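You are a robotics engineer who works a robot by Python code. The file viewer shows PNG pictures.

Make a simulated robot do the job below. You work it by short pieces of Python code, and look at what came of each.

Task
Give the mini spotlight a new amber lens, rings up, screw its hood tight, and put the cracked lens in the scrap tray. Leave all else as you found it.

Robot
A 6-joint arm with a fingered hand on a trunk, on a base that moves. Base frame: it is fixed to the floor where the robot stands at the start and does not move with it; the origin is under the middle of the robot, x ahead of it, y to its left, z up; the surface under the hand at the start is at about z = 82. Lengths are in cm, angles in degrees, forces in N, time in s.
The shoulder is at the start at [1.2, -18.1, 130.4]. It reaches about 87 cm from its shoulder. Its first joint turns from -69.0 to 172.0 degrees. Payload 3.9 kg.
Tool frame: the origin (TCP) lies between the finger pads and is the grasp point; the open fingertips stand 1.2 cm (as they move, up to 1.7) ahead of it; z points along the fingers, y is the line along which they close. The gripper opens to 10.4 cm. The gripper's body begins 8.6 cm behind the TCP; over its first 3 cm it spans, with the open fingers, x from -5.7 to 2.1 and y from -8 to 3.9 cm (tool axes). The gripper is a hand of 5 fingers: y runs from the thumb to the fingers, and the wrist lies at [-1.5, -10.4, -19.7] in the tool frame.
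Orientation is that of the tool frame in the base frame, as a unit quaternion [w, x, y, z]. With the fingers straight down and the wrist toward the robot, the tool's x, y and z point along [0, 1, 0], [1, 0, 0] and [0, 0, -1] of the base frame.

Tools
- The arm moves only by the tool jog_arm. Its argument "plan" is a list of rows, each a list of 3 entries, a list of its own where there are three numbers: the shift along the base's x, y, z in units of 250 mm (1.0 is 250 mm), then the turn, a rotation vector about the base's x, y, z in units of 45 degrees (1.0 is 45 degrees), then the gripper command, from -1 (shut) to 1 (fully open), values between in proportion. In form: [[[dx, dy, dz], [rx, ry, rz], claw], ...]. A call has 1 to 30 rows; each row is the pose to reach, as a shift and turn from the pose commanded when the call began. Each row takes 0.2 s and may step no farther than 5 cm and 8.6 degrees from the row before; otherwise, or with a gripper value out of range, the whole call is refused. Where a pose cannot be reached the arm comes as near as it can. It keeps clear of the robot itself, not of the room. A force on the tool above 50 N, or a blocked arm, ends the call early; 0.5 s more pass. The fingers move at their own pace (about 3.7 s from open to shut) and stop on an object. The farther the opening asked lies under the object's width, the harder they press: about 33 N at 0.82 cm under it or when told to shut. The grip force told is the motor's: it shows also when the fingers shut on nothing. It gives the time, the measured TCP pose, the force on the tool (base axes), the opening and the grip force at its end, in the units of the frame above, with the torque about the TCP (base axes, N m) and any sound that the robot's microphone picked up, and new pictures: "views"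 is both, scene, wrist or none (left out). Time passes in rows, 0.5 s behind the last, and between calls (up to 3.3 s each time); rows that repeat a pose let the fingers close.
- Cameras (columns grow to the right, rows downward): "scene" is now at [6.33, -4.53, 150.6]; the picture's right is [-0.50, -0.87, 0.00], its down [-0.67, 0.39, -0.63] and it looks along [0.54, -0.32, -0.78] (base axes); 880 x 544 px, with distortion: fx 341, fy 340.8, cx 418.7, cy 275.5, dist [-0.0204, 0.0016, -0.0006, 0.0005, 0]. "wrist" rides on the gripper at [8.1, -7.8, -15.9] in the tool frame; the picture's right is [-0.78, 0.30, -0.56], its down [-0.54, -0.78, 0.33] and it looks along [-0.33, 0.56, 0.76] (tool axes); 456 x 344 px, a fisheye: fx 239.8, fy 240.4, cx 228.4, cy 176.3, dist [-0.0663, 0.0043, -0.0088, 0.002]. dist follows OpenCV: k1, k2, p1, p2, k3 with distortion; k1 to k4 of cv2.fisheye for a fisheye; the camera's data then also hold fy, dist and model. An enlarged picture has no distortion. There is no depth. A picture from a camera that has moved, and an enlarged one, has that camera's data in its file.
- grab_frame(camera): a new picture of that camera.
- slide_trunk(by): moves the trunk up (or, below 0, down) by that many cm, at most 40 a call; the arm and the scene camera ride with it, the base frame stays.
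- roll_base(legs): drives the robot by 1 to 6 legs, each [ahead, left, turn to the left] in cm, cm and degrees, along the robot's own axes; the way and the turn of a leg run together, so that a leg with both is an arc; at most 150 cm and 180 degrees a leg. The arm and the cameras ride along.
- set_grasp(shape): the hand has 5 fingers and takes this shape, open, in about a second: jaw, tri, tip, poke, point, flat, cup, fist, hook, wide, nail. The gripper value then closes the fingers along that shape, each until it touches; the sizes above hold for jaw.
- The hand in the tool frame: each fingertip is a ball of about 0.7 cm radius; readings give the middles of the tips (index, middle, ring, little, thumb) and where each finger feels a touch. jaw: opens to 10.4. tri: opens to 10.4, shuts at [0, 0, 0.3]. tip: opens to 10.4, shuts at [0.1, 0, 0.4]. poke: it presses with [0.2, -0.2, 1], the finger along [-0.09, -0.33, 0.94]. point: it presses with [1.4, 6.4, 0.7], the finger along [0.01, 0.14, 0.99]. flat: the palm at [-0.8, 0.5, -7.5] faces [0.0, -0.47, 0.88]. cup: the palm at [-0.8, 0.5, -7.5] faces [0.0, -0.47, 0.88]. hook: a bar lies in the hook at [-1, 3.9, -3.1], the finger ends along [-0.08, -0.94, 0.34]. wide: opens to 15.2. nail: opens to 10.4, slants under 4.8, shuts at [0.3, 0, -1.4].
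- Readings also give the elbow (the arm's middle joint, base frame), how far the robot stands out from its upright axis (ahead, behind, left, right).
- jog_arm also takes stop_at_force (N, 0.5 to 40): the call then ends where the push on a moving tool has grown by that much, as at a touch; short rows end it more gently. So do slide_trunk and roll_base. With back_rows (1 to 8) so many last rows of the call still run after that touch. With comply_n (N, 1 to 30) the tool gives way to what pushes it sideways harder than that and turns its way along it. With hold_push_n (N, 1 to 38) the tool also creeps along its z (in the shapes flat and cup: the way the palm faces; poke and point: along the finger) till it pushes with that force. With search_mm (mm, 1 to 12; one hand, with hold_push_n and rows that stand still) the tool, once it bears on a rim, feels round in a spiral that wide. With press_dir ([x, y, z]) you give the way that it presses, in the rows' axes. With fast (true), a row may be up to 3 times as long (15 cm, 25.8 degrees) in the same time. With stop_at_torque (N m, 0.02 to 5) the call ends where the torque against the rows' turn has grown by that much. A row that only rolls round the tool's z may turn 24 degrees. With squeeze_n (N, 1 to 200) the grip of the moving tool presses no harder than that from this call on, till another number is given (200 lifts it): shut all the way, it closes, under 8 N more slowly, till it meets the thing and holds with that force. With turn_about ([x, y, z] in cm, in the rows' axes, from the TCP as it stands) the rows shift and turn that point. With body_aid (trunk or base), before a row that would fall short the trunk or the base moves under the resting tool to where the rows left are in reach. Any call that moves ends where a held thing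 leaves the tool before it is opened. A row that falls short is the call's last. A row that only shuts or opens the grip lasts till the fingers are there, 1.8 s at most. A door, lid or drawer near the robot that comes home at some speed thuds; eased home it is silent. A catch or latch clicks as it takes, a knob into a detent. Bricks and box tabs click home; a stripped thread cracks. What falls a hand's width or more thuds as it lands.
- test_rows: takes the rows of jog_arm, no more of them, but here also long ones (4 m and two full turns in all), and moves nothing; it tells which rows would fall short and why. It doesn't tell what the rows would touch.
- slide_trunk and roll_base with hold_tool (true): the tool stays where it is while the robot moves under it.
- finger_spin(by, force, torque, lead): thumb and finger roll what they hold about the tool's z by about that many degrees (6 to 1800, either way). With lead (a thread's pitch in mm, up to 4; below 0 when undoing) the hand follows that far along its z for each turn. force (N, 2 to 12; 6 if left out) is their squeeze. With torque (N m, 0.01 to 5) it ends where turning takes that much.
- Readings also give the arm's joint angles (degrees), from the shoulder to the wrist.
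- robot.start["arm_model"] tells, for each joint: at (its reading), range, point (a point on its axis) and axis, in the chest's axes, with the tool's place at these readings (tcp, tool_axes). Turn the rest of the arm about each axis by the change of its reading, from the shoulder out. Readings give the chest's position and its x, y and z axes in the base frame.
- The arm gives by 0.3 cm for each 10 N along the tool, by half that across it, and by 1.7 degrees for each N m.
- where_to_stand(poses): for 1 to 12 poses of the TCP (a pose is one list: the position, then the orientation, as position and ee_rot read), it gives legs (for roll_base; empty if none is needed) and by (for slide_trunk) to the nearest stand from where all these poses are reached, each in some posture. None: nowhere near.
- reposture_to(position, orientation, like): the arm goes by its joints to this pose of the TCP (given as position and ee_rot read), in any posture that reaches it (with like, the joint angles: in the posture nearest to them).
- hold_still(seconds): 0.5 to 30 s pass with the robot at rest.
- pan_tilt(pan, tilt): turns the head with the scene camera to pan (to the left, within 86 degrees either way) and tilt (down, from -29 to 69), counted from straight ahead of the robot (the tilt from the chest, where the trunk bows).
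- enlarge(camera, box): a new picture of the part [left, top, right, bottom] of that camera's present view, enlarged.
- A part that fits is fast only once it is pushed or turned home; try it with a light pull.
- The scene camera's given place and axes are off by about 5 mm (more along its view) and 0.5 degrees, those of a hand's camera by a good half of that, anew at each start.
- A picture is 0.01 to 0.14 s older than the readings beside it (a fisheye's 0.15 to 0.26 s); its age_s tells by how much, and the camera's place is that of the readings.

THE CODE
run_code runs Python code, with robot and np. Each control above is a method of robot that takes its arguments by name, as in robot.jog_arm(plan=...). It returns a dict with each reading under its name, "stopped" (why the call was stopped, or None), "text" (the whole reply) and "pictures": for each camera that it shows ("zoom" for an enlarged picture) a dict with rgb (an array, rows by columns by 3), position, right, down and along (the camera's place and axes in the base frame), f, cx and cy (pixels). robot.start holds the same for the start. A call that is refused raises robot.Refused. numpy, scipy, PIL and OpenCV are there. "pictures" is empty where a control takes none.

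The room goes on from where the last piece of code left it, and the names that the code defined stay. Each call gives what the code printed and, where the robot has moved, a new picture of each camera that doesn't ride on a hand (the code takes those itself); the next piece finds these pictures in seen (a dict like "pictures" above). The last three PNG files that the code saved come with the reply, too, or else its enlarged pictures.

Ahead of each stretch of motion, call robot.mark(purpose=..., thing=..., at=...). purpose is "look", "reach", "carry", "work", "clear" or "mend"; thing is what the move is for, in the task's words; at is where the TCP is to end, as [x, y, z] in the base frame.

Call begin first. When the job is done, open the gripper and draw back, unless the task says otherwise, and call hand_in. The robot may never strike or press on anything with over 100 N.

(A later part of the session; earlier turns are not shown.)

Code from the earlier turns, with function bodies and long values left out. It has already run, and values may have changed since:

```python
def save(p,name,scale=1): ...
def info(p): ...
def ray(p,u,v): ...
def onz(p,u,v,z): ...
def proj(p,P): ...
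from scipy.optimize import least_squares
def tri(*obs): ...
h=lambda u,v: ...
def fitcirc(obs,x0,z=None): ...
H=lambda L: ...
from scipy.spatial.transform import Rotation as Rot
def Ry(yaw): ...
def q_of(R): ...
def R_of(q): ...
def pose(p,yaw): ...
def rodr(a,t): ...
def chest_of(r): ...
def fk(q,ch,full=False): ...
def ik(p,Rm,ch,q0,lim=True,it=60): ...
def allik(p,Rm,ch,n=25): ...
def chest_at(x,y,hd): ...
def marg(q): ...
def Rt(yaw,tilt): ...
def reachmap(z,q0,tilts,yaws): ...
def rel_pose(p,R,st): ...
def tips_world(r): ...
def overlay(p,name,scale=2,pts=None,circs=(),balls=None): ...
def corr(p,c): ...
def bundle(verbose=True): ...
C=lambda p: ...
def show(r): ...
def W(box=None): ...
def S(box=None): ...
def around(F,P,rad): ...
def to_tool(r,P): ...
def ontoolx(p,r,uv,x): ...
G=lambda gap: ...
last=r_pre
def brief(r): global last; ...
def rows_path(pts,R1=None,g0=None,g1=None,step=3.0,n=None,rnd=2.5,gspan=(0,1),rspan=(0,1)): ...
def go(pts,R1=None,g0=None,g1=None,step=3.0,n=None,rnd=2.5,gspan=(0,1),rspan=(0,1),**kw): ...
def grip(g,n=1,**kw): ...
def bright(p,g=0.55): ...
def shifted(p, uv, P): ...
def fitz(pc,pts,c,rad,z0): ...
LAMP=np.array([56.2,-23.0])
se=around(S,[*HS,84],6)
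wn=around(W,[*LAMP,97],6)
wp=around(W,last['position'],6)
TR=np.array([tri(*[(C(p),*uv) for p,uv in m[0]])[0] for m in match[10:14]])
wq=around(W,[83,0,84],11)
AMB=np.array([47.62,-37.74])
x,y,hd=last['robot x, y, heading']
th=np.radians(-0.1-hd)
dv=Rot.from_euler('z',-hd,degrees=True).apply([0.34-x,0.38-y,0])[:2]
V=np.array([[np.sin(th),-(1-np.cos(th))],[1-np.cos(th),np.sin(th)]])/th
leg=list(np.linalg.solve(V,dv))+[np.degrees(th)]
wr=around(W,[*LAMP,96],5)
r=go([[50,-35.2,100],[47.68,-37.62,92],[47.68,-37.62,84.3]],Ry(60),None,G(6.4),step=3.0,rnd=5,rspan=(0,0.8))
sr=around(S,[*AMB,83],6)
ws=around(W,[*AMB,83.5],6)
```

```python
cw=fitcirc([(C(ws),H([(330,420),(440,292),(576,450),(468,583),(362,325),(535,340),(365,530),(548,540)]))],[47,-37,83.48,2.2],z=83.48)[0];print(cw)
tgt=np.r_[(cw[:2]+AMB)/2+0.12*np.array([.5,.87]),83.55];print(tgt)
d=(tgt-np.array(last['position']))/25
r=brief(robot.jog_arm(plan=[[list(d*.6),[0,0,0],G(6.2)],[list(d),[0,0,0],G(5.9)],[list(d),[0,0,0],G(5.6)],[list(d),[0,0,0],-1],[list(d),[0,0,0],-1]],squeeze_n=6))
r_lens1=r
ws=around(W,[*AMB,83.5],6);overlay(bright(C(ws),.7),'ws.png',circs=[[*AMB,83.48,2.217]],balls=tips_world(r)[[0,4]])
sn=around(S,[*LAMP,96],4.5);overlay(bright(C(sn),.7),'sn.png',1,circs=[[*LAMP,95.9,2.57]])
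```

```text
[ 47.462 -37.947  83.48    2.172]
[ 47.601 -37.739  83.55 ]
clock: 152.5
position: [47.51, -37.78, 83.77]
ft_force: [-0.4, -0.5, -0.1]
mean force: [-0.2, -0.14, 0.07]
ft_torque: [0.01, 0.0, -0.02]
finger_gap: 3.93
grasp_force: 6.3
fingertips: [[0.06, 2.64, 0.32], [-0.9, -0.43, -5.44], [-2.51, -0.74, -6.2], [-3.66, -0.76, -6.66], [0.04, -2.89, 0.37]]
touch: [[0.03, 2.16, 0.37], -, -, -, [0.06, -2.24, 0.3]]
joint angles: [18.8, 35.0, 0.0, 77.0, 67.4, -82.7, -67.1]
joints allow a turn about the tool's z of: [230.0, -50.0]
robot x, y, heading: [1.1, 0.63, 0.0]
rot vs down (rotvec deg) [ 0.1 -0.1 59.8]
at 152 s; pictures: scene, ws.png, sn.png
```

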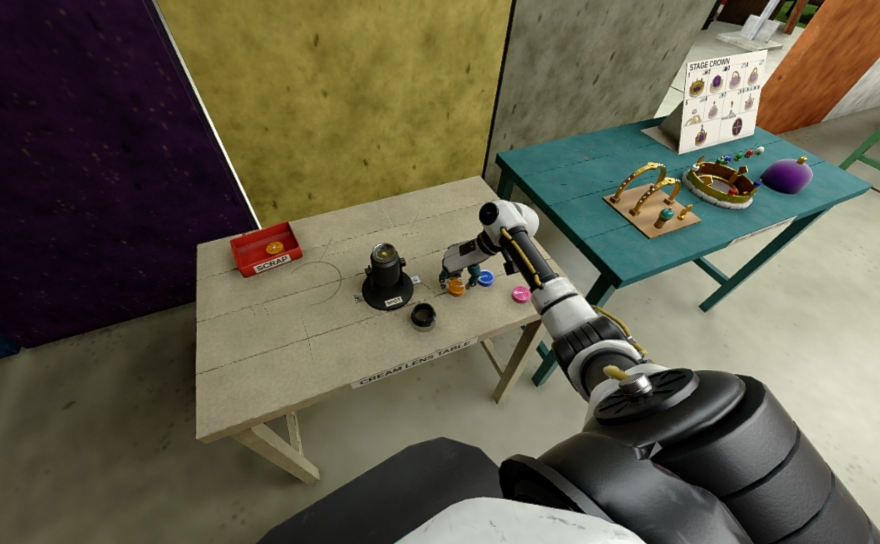

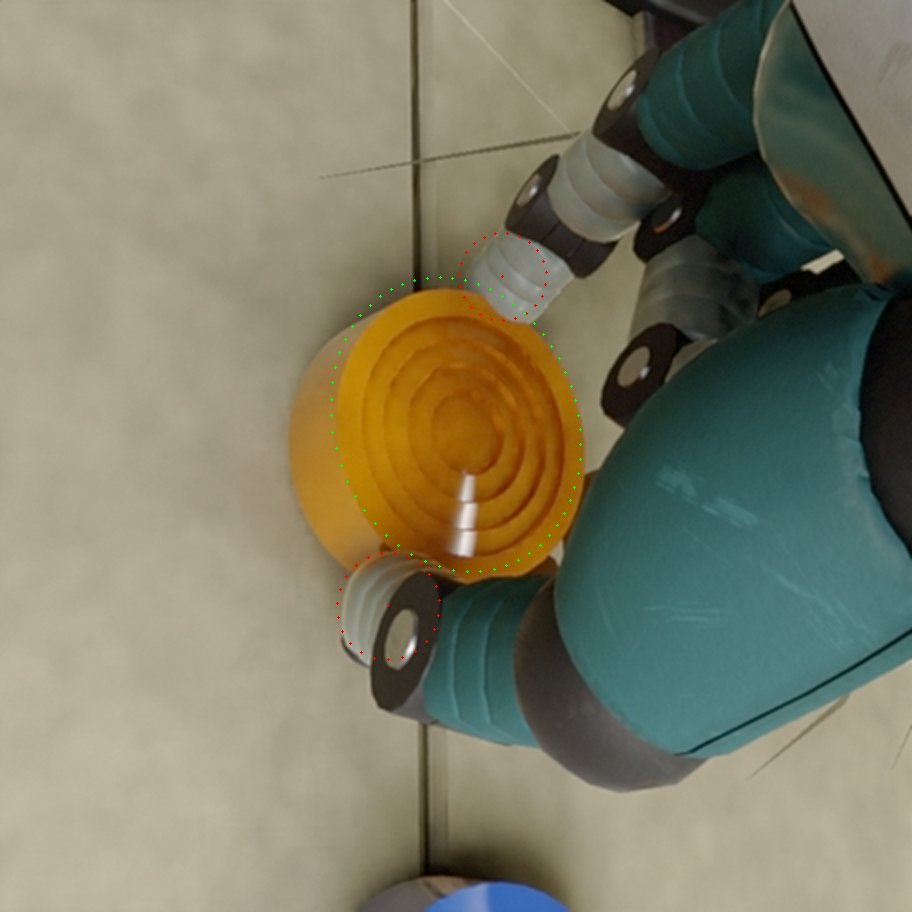

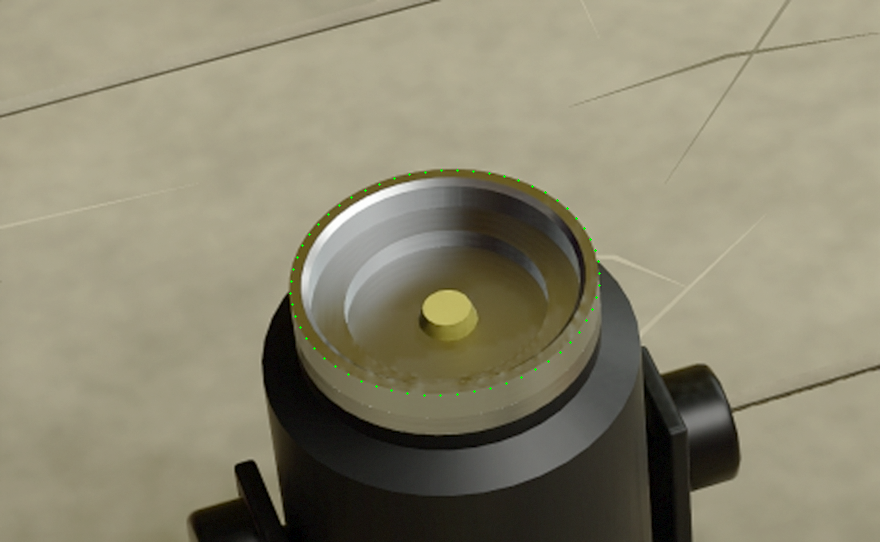

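```python
def fit_known_r(pc,pts,rad,x0):
    f=lambda x:[np.hypot(*(onz(pc,*uv,x[2])[:2]-x[:2]))-rad for uv in pts]
    s=least_squares(f,x0);return s.x
def cam_dir(p,uv):
    return np.array([(uv[0]-p['cx'])/p['f'],(uv[1]-p['cy'])/p['f']])
old=[(332,410),(436,277),(573,432),(462,568)];new=[(337,420),(445,289),(584,450),(470,583)];oldair=[(319,410),(425,281),(564,440),(450,572)]
for p,L in [(wn,old),(wp,oldair),(ws,new)]:
    D=[cam_dir(p,h(*a)) for a in L];print('left',D[0][0],'right',D[2][0],'top',D[1][1],'bot',D[3][1])
```

```text
left -0.1098858126075395 right 0.07860159549507274 top 0.0635851712810887 bot 0.29117785077428443
left -0.11082713754646842 right 0.07891883519206937 top 0.06482342007434944 bot 0.29019516728624534
left -0.1109505703422053 right 0.07688212927756656 top 0.0679087452471483 bot 0.2914828897338403
at 152 s; pictures: none, as the robot has not moved
```

```python
robot.mark(purpose='carry',thing='new amber lens',at=[56.2,-22.92,97.15])
r=go([[47.6,-37.6,93],[51,-32,100.6],[56.2,-22.92,100.6],[56.2,-22.92,98.3]],Ry(60),None,-1,step=2.4,rnd=2.5)
r_hover=r
sn2=around(S,[*LAMP,96.5],4.5);overlay(bright(C(sn2),.7),'sn.png',1,circs=[[*LAMP,95.9,2.57],[*LAMP,last['position'][2]-0.22,2.217]])
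wt=around(W,[*LAMP,97],5);overlay(bright(C(wt),.7),'wt.png',circs=[[*LAMP,95.9,2.57],[*LAMP,last['position'][2]-0.22,2.217]])
```

```text
clock: 156.8
position: [56.12, -22.95, 98.29]
ft_force: [-0.6, 0.0, -1.1]
ft_torque: [-0.03, 0.03, -0.02]
finger_gap: 3.91
grasp_force: 5.7
fingertips: [[0.06, 2.64, 0.32], [-0.87, -0.15, -5.94], [-2.46, -0.48, -6.44], [-3.7, -0.63, -7.0], [0.04, -2.89, 0.37]]
touch: [[-0.02, 2.06, 0.38], -, -, -, [-0.05, -2.28, 0.31]]
joint angles: [36.5, 15.4, 0.0, 87.9, 47.3, -101.5, -47.8]
joints allow a turn about the tool's z of: [160.0, -30.0]
robot x, y, heading: [1.1, 0.63, 0.0]
rot vs down (rotvec deg) [ 0.  -0.2 60.3]
at 157 s; pictures: scene, sn.png, wt.png
```

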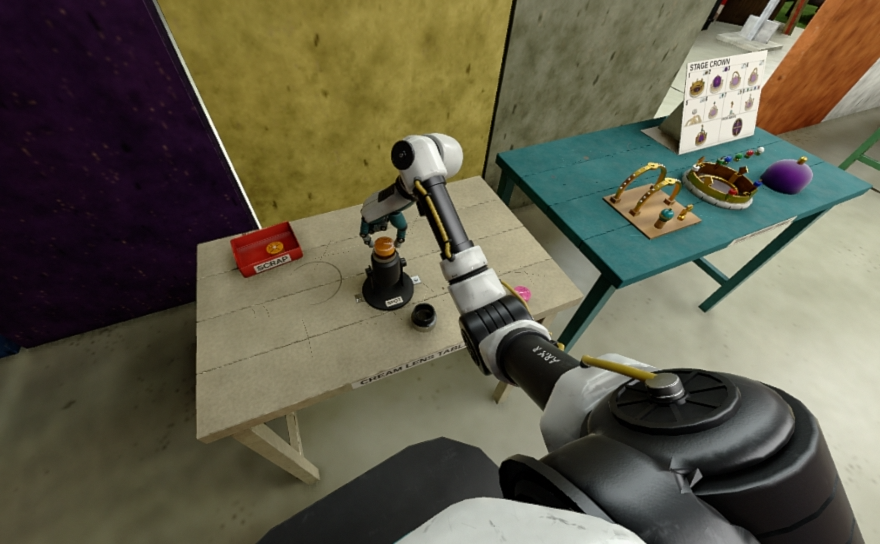

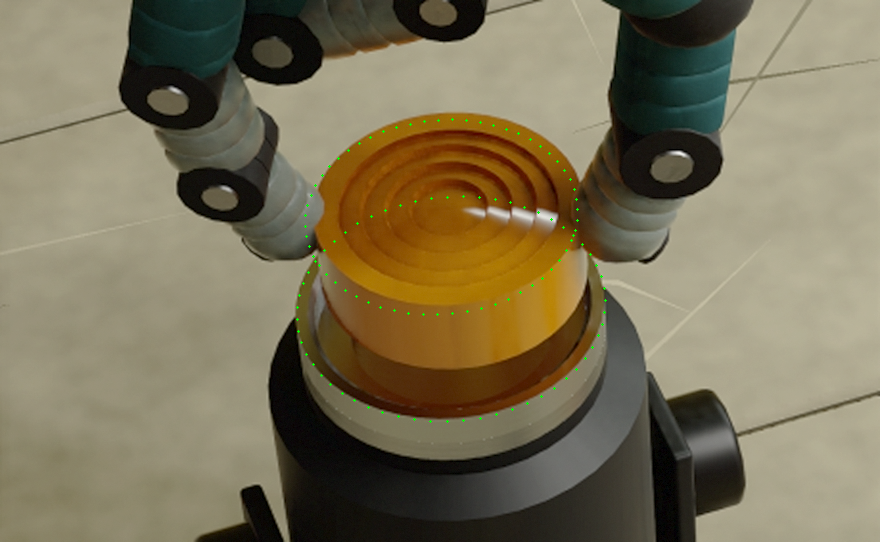

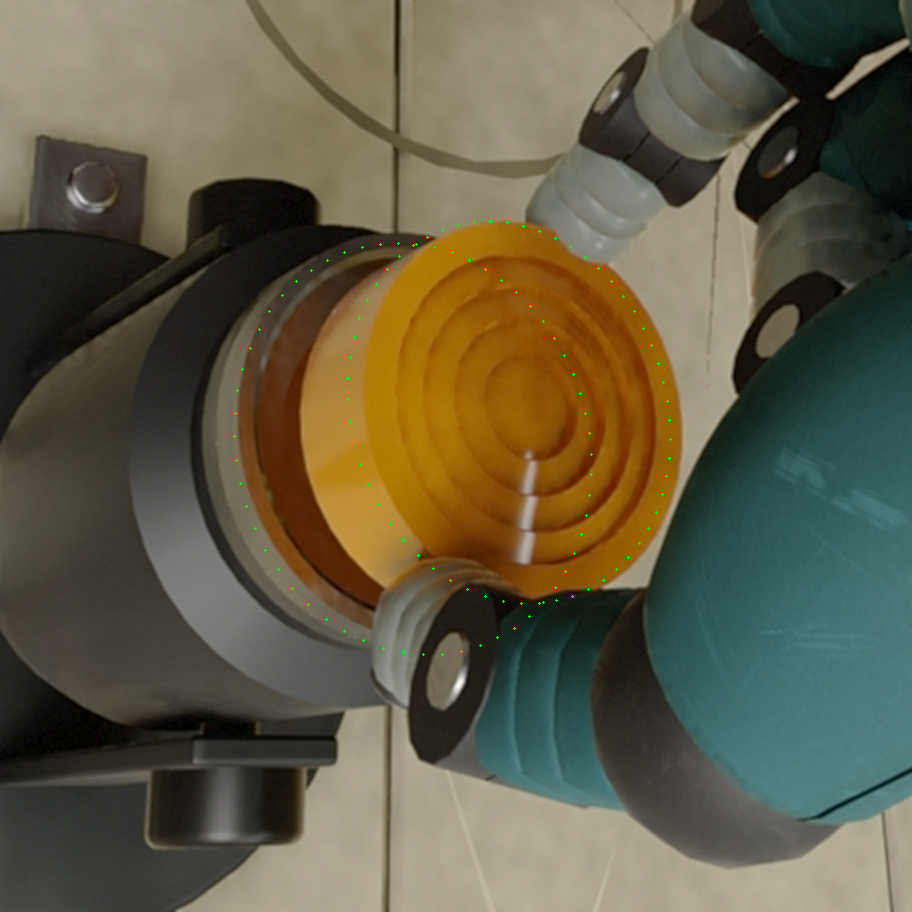

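```python
LT=[(C(sn2),[(317,210),(450,112),(580,205),(445,305),(355,143),(543,139),(355,278),(543,275)]),(C(wt),H([(364,385),(503,221),(682,425),(545,598),(405,262),(640,305),(410,535),(640,555)]))]
LB=[(C(sn2),[(445,369),(355,338),(328,305),(540,345),(578,300)]),(C(wt),H([(301,410),(312,345),(340,295),(315,490),(350,552),(385,587)]))]
NK=[(C(sn2),[(296,310),(306,355),(360,402),(445,419),(540,398),(590,356),(606,305),(598,272),(308,265)]),(C(wt),H([(238,410),(250,335),(290,268),(350,238),(400,233),(250,495),(290,570),(350,622)]))]
a=fitcirc(LT,[56,-23,98,2.2]);b=fitcirc(LB,[56,-23,96.5,2.2]);c=fitcirc(NK,[56,-23,95.9,2.57]);print(a,b,c,sep='\n')
```

```text
(array([ 56.134, -23.07 ,  98.322,   2.175]), np.float64(0.10971029732240867))
(array([ 56.14 , -23.044,  96.701,   2.111]), np.float64(0.10853863821049625))
(array([ 56.087, -22.919,  96.089,   2.565]), np.float64(0.1019546420564228))
at 157 s; pictures: none, as the robot has not moved
```

```python
r=brief(robot.jog_arm(plan=[[[-0.02/25,0.12/25,-k/25],[0,0,0],-1] for k in (0.15,0.35,0.55,0.75,0.95,1.1,1.25,1.4,1.55)],stop_at_force=2.5))
sn2=around(S,[*LAMP,96.5],4.5);overlay(bright(C(sn2),.7),'sn.png',1,circs=[[*LAMP,95.9,2.57],[*LAMP,96.95,2.217]])
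wt=around(W,[*LAMP,97],5);overlay(bright(C(wt),.7),'wt.png',circs=[[*LAMP,95.9,2.57],[*LAMP,96.95,2.217]])
```

```text
clock: 159.1
position: [56.19, -22.85, 97.06]
ft_force: [-1.2, 0.2, 0.4]
ft_torque: [0.02, 0.0, 0.01]
finger_gap: 3.89
grasp_force: 6.8
fingertips: [[-0.02, 2.56, 0.39], [-0.87, -0.15, -5.94], [-2.46, -0.48, -6.44], [-3.7, -0.63, -7.0], [0.04, -2.89, 0.37]]
touch: [[0.01, 2.08, 0.4], -, -, -, [-0.02, -2.26, 0.31]]
joint angles: [35.8, 14.8, 0.0, 87.0, 46.6, -100.3, -48.8]
joints allow a turn about the tool's z of: [170.0, -30.0]
robot x, y, heading: [1.1, 0.63, 0.0]
stopped in row 9: the force on the tool changed by as much as was asked; the commanded pose now lies on the row's line, as far along as the tool got
rot vs down (rotvec deg) [ 0.  -0.2 60.3]
at 159 s; pictures: scene, sn.png, wt.png
```

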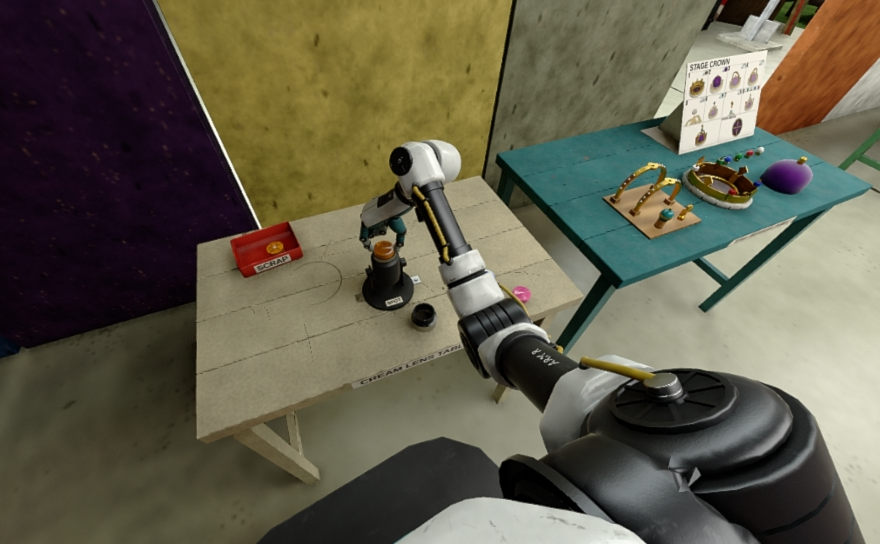

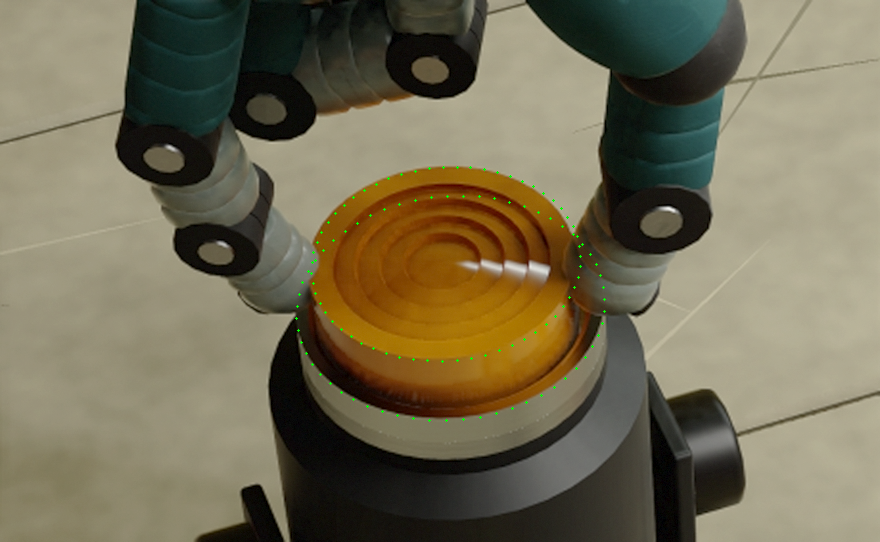

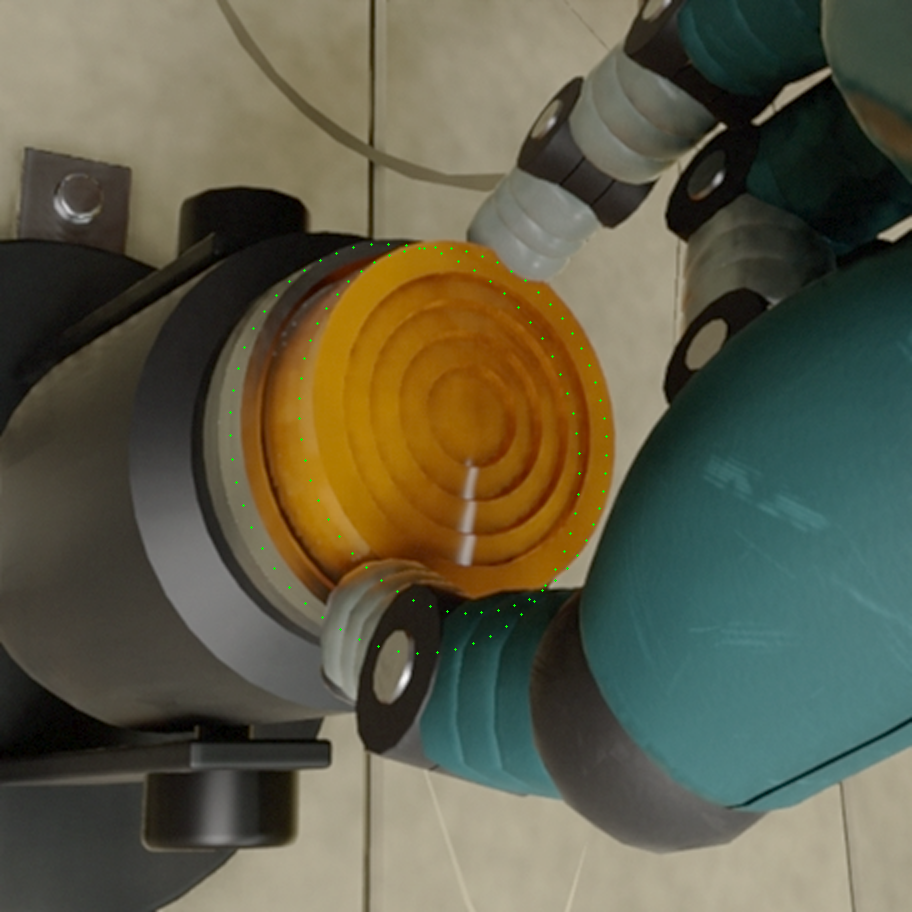

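```python
hc=fitcirc([(C(se),[(336,232),(445,323),(559,225),(372,298),(522,297),(500,148),(540,177)])],[43.7,-26,86.1,2.45],z=81.9+4.2)[0];print(hc)
robot.mark(purpose='clear',thing='new amber lens',at=[56.19,-22.85,97.06])
r=grip(G(6.0))
tg=[hc[0]+0.06,hc[1]+0.1]
robot.mark(purpose='reach',thing='hood of the spotlight',at=[*tg,83.95])
r=go([[56.19,-22.85,101],[47.5,-25,100.6],[*tg,94],[*tg,84.9]],Ry(60),G(6.0),G(7.6),step=2.8,gspan=(0.15,0.45),rnd=2.5)
sn3=around(S,[*LAMP,96.5],4.5);overlay(bright(C(sn3),.7),'sn.png',1,circs=[[*LAMP,96.95,2.217]])
wm2=W([345,118,415,195]);overlay(bright(C(wm2),.7),'wm.png',circs=[[*LAMP,97.0,2.217]])
wu=around(W,[*hc[:2],84.5],6);overlay(bright(C(wu)),'wu.png',circs=[[*hc[:2],86.1,2.45],[*hc[:2],84.25,2.95]],balls=tips_world(r)[[0,4]])
```

```text
[ 43.674 -26.014  86.1     2.426]
clock: 160.7
position: [56.2, -22.8, 97.05]
ft_force: [0.6, 0.9, -0.8]
mean force: [-0.18, 0.04, -0.08]
ft_torque: [-0.02, 0.02, -0.03]
finger_gap: 5.97
grasp_force: 0.0
fingertips: [[0.05, 3.65, 0.43], [-0.87, -0.44, -4.7], [-2.5, -0.64, -5.59], [-3.6, -0.73, -6.34], [-0.06, -3.81, 0.33]]
joint angles: [35.7, 14.7, 0.0, 87.1, 46.5, -100.3, -48.8]
joints allow a turn about the tool's z of: [170.0, -30.0]
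robot x, y, heading: [1.1, 0.63, 0.0]
rot vs down (rotvec deg) [ 0.  -0.2 60.3]

clock: 164.9
position: [43.8, -25.94, 84.88]
ft_force: [0.3, 0.0, 0.0]
ft_torque: [0.04, 0.02, -0.01]
finger_gap: 7.52
grasp_force: 0.0
fingertips: [[-0.05, 4.4, 0.41], [-0.87, -0.44, -4.7], [-2.5, -0.64, -5.59], [-3.61, -0.78, -6.2], [0.02, -4.61, 0.33]]
joint angles: [6.9, 25.2, 0.0, 102.6, 55.3, -84.9, -50.7]
joints allow a turn about the tool's z of: [70.0, -40.0]
robot x, y, heading: [1.1, 0.63, 0.0]
rot vs down (rotvec deg) [-0.1  0.3 59.8]
at 165 s; pictures: scene, sn.png, wm.png, wu.png
```

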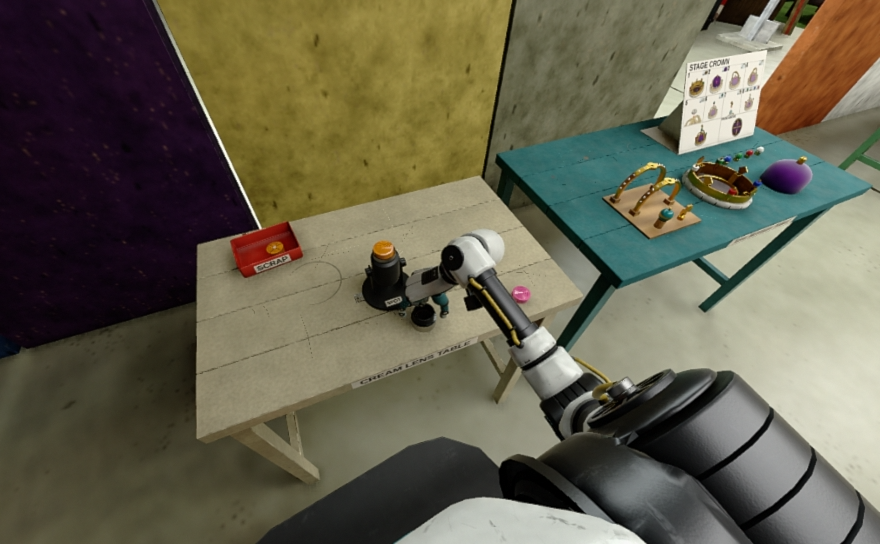

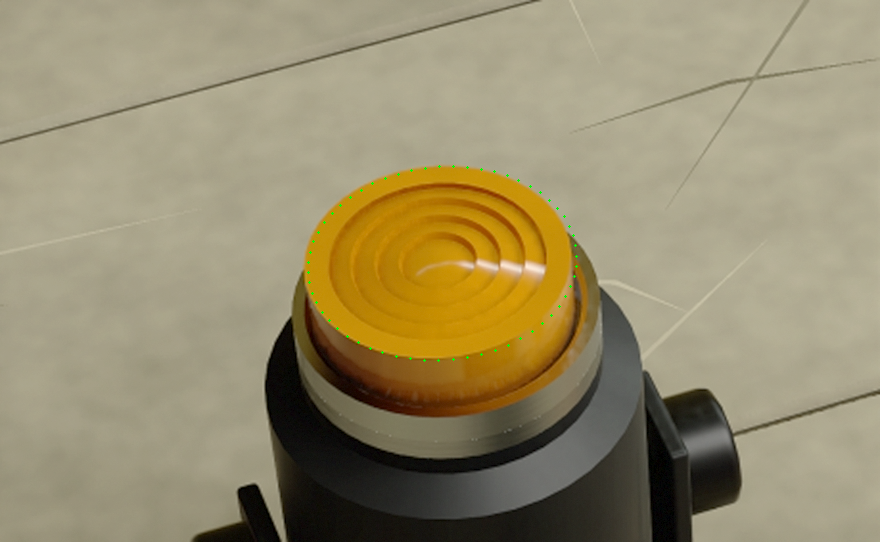

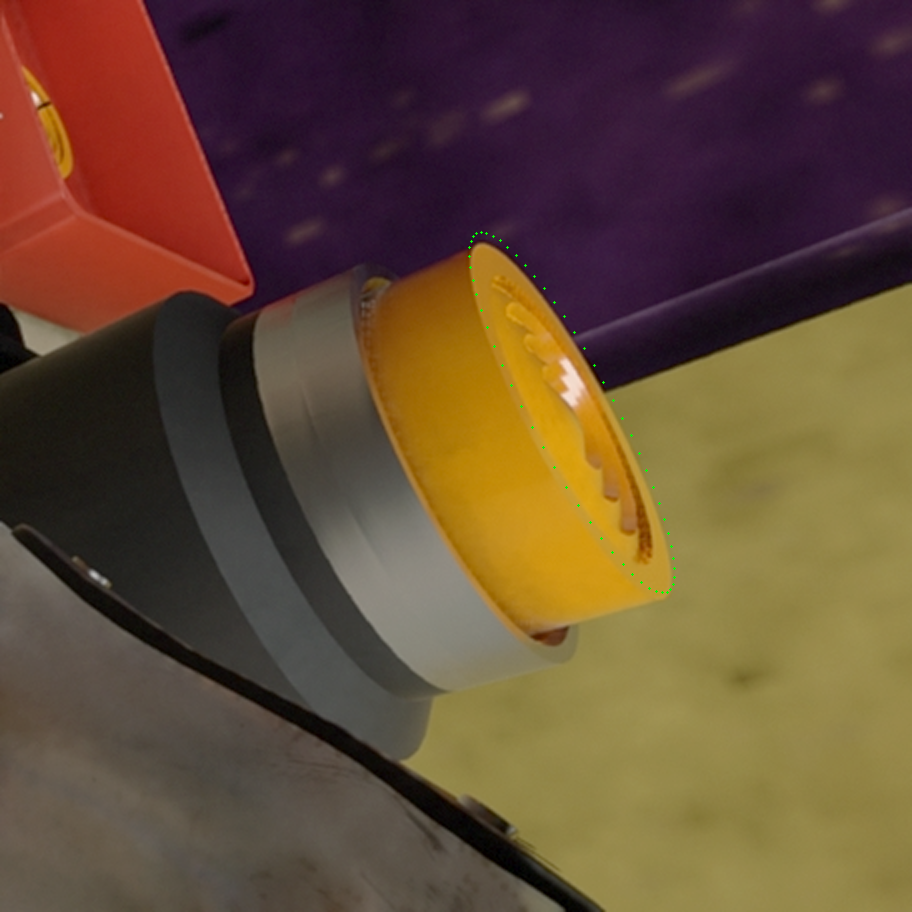

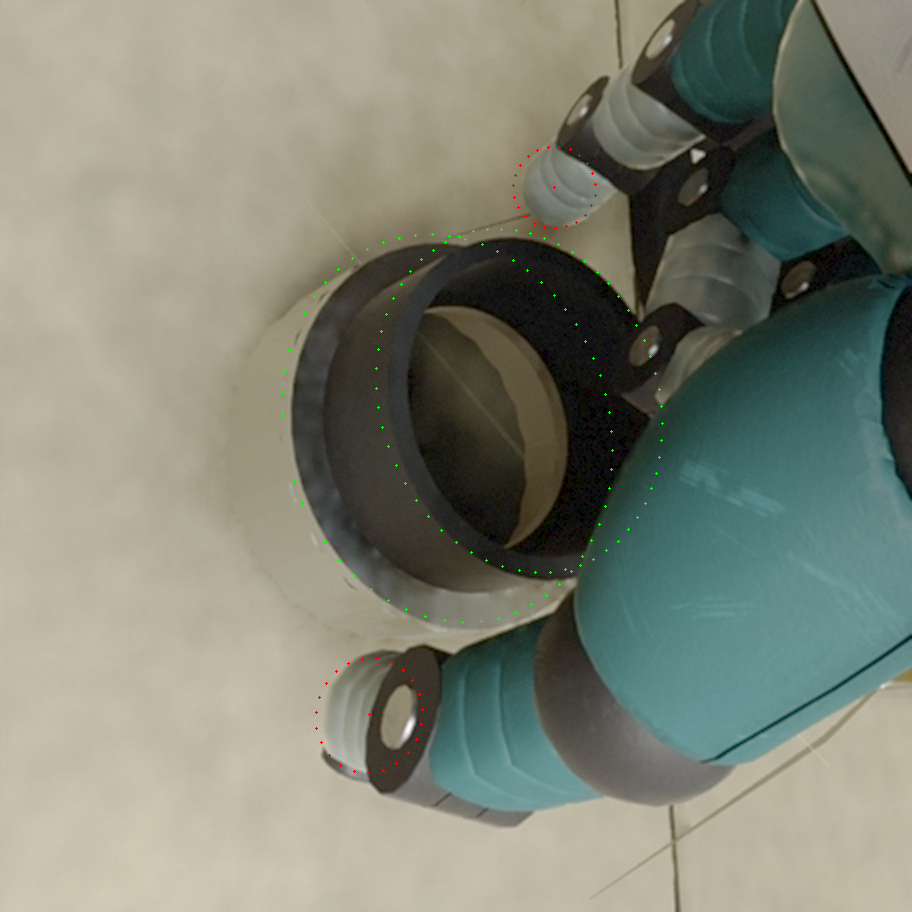

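```python
d=(np.array([43.77,-26.0,83.93])-np.array(last['position']))/25
r=brief(robot.jog_arm(plan=[[list(d*.5),[0,0,0],G(7.6)],[list(d*.9),[0,0,0],G(7.2)],[list(d),[0,0,0],G(6.9)],[list(d),[0,0,0],-1],[list(d),[0,0,0],-1]],squeeze_n=10))
r_hood1=r
assert 4.8<r['finger_gap']<5.7
robot.mark(purpose='carry',thing='hood of the spotlight',at=[56.2,-22.88,97.6])
r=go([[43.77,-26,96],[46,-25.4,101.8],[56.2,-22.88,101.8],[56.2,-22.88,99.4]],Ry(60),None,-1,step=2.4,rnd=2.0)
sv=around(S,[*LAMP,98],5.5);overlay(bright(C(sv),.6),'sv.png',1,circs=[[*LAMP,95.9,2.57],[*LAMP,last['position'][2]+0.3,2.95],[*LAMP,last['position'][2]+2.15,2.45]])
wv=around(W,[*LAMP,98.5],5.5);overlay(bright(C(wv),.6),'wv.png',circs=[[*LAMP,95.9,2.57],[*LAMP,last['position'][2]+0.3,2.95],[*LAMP,last['position'][2]+2.15,2.45]])
```

```text
clock: 167.4
position: [43.77, -25.91, 84.13]
ft_force: [0.3, -0.1, 0.6]
mean force: [-0.26, -0.15, 0.16]
ft_torque: [0.04, 0.03, -0.01]
finger_gap: 5.23
grasp_force: 9.3
fingertips: [[-0.05, 3.26, 0.41], [-0.91, -0.41, -5.48], [-2.52, -0.7, -6.27], [-3.63, -0.75, -6.76], [0.0, -3.42, 0.25]]
touch: [[0.02, 2.95, 0.35], -, -, -, [0.05, -2.99, 0.29]]
joint angles: [6.8, 24.7, 0.0, 101.3, 54.9, -84.1, -51.9]
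joints allow a turn about the tool's z of: [70.0, -50.0]
robot x, y, heading: [1.1, 0.63, 0.0]
rot vs down (rotvec deg) [-0.1  0.3 59.8]

clock: 171.7
position: [56.3, -22.94, 99.32]
ft_force: [0.0, 0.4, -0.8]
ft_torque: [0.03, 0.06, -0.02]
finger_gap: 5.23
grasp_force: 9.9
fingertips: [[-0.05, 3.26, 0.41], [-0.78, -0.3, -5.89], [-2.49, -0.44, -6.48], [-3.7, -0.56, -7.01], [0.0, -3.42, 0.25]]
touch: [[-0.01, 2.82, 0.4], -, -, -, [-0.03, -2.95, 0.34]]
joint angles: [37.2, 15.5, 0.0, 88.3, 47.7, -102.2, -46.5]
joints allow a turn about the tool's z of: [160.0, -30.0]
robot x, y, heading: [1.1, 0.63, 0.0]
rot vs down (rotvec deg) [ 0.3 -0.3 60. ]
at 172 s; pictures: scene, sv.png, wv.png
```

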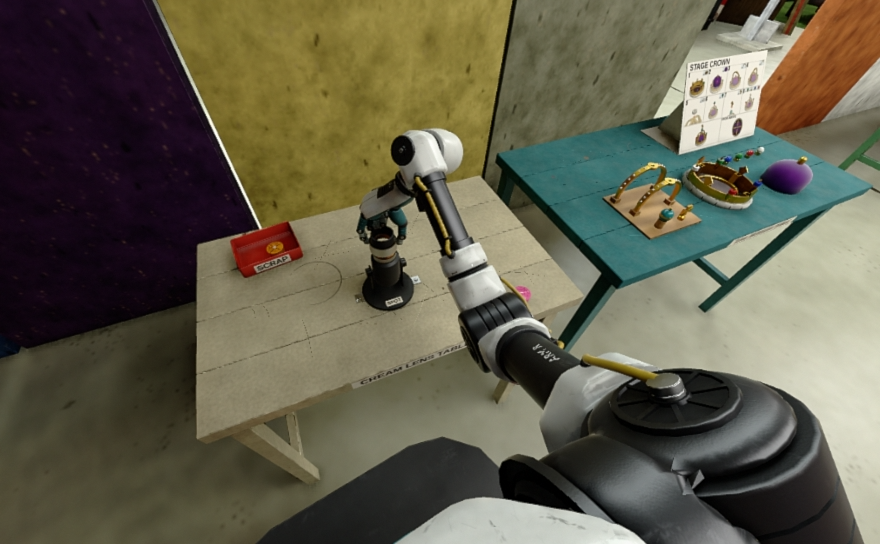

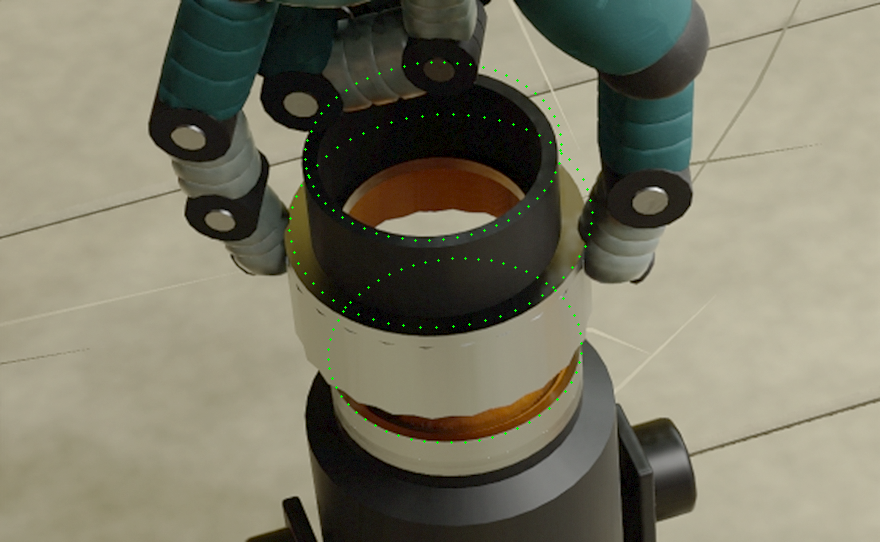

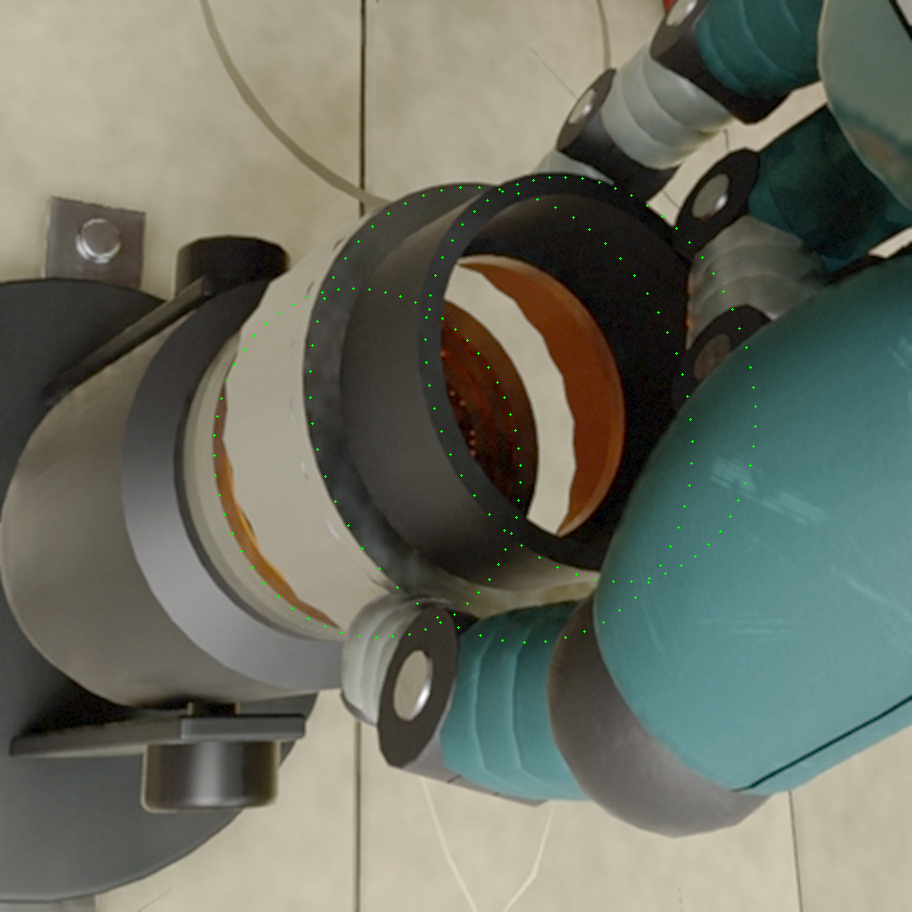

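```python
HT=[(C(sv),[(303,162),(430,249),(558,155),(340,221),(522,219),(520,94),(485,76)]),(C(wv),H([(420,330),(555,172),(462,212),(640,196),(445,450),(510,540),(580,570)]))]
RT=[(C(sv),[(286,235),(435,336),(588,230),(328,302),(545,301),(565,170),(300,188)]),(C(wv),H([(304,370),(465,183),(375,211),(322,280),(328,490),(385,575)]))]
RB=[(C(sv),[(440,418),(400,413),(360,398),(328,376),(305,345),(490,411),(535,392),(568,364),(588,330)]),(C(wv),H([(224,440),(227,385),(243,327),(273,280),(237,500),(259,550),(292,592),(335,625)]))]
NK=[(C(sv),[(334,390),(380,428),(448,442),(520,428),(562,400),(581,360)]),(C(wv),H([(213,440),(222,375),(222,510),(250,565),(290,605),(330,627)]))]
for n,L,x in [('top',HT,[56,-23,101,2.4]),('ringtop',RT,[56,-23,99.5,2.9]),('ringbot',RB,[56,-23,97.2,2.9]),('neck',NK,[56,-23,95.9,2.57])]: print(n,fitcirc(L,x))
```

```text
top (array([ 56.152, -22.899, 101.36 ,   2.443]), np.float64(0.0824946513216358))
ringtop (array([ 56.165, -22.893,  99.481,   2.937]), np.float64(0.08105299186499426))
ringbot (array([ 56.125, -22.888,  97.165,   2.91 ]), np.float64(0.039102451730985255))
neck (array([ 56.148, -22.965,  95.99 ,   2.603]), np.float64(0.0738244822511418))
at 172 s; pictures: none, as the robot has not moved
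```

```python
r=brief(robot.jog_arm(plan=[[[0,-0.06/25,-k/25],[0,0,0],-1] for k in (0.3,0.65,1.0,1.25,1.45,1.6,1.75,1.9,2.05,2.2)],stop_at_force=3))
sv=around(S,[*LAMP,97],5.5);overlay(bright(C(sv),.6),'sv.png',1,circs=[[*LAMP,97.9,2.95],[*LAMP,99.75,2.45]])
wv=around(W,[*LAMP,97.5],5.5);overlay(bright(C(wv),.6),'wv.png',circs=[[*LAMP,97.9,2.95],[*LAMP,99.75,2.45]])
```

```text
clock: 174.1
position: [56.23, -22.97, 97.65]
ft_force: [-0.3, 0.1, 0.8]
ft_torque: [-0.05, 0.03, -0.02]
finger_gap: 5.21
grasp_force: 10.3
fingertips: [[-0.05, 3.26, 0.41], [-0.78, -0.3, -5.89], [-2.49, -0.44, -6.48], [-3.7, -0.56, -7.01], [0.0, -3.42, 0.25]]
touch: [[0.04, 2.94, 0.39], -, -, -, [0.03, -2.97, 0.36]]
joint angles: [36.1, 15.3, 0.0, 87.3, 47.1, -100.6, -47.9]
joints allow a turn about the tool's z of: [170.0, -30.0]
robot x, y, heading: [1.1, 0.63, 0.0]
stopped in row 9: the force on the tool changed by as much as was asked; the commanded pose now lies on the row's line, as far along as the tool got
rot vs down (rotvec deg) [ 0.2 -0.2 59.9]
at 174 s; pictures: scene, sv.png, wv.png
```

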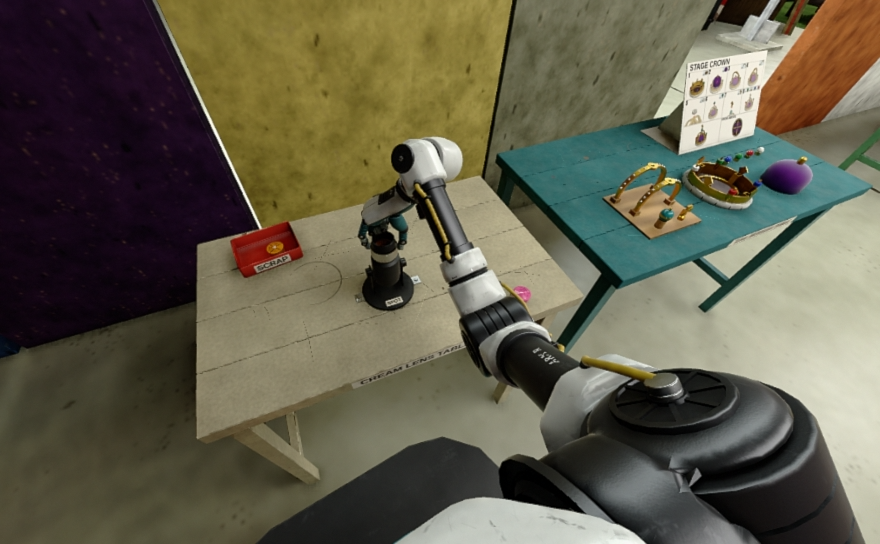

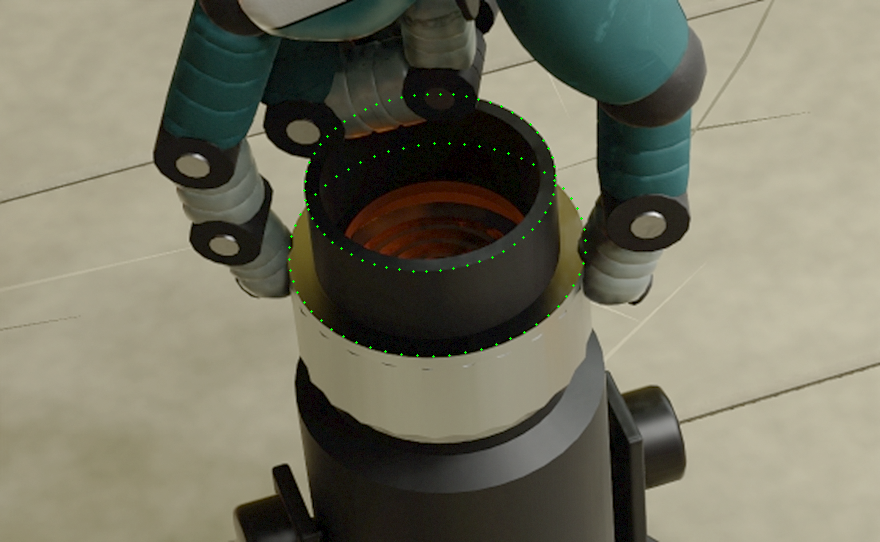

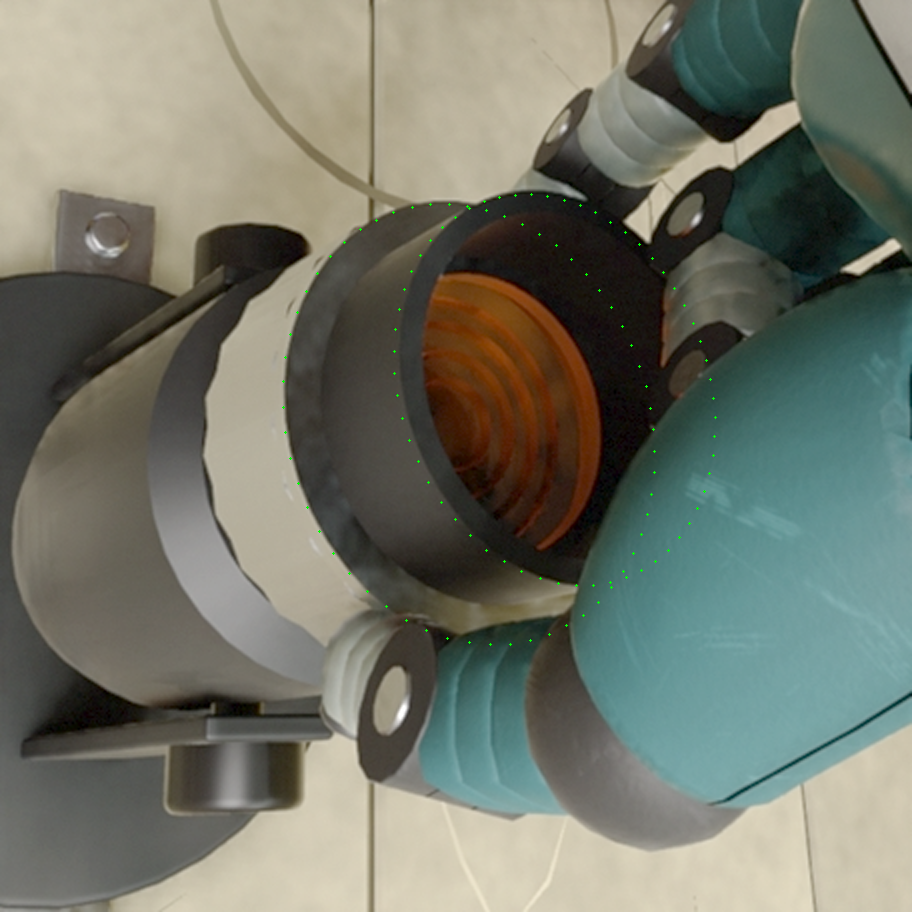

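```python
def turn_rows(ang,dz,g,rate=12):
    n=int(np.ceil(abs(ang)/rate))+2
    w=np.ones(n);w[0]=w[-1]=0.35;w[1]=w[-2]=0.7;u=np.cumsum(w)/w.sum()
    ax=-R_of(last['ee_rot']).apply([0,0,1])
    return [[[0,0,float(dz*k/25)],[float(a) for a in np.array([0,0,1.])*ang*k/45],g] for k in u]
for a in (-100,-120,-150): print(a,robot.test_rows(plan=turn_rows(a,0,-1))['text'])
robot.mark(purpose='work',thing='hood of the spotlight',at=[56.23,-22.97,97.05])
r=brief(robot.jog_arm(plan=[[[0,0,0],[0,0,0],-1]]*2+turn_rows(-100,0,-1,8),hold_push_n=4,stop_at_torque=0.35))
wv=around(W,[*LAMP,97.5],5.5);overlay(bright(C(wv),.6),'wv.png',circs=[[*LAMP,97.9,2.95],[*LAMP,99.75,2.45]])
```

```text
-100 every row is in reach
fingertips at the last pose, as now bent (base frame): [[58.7, -25.1, 97.2], [55.4, -23.5, 103.5], [54.2, -24.6, 104.1], [53.4, -25.5, 104.6], [53.6, -20.8, 97.3]]
-120 every row is in reach
fingertips at the last pose, as now bent (base frame): [[57.9, -25.9, 97.2], [55.3, -23.2, 103.5], [53.8, -23.8, 104.1], [52.7, -24.3, 104.6], [54.5, -20.1, 97.3]]
-150 every row is in reach
fingertips at the last pose, as now bent (base frame): [[56.2, -26.3, 97.2], [55.3, -22.7, 103.5], [53.7, -22.5, 104.1], [52.5, -22.4, 104.6], [56.2, -19.6, 97.3]]
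clock: 177.9
position: [56.04, -23.07, 97.44]
ft_force: [-1.7, -0.5, 3.7]
ft_torque: [0.02, -0.03, 0.05]
finger_gap: 5.21
grasp_force: 10.2
fingertips: [[-0.05, 3.26, 0.41], [-0.92, -0.25, -5.89], [-2.49, -0.44, -6.48], [-3.7, -0.56, -7.01], [-0.12, -3.53, 0.32]]
touch: [[-0.1, 2.8, 0.43], -, -, -, [-0.01, -3.03, 0.22]]
joint angles: [28.6, -9.5, 0.0, 91.1, -32.2, -89.1, 33.9]
joints allow a turn about the tool's z of: [70.0, -130.0]
robot x, y, heading: [1.1, 0.63, 0.0]
rot vs down (rotvec deg) [  0.1  -0.1 -39.7]
at 178 s; pictures: scene, wv.png
```

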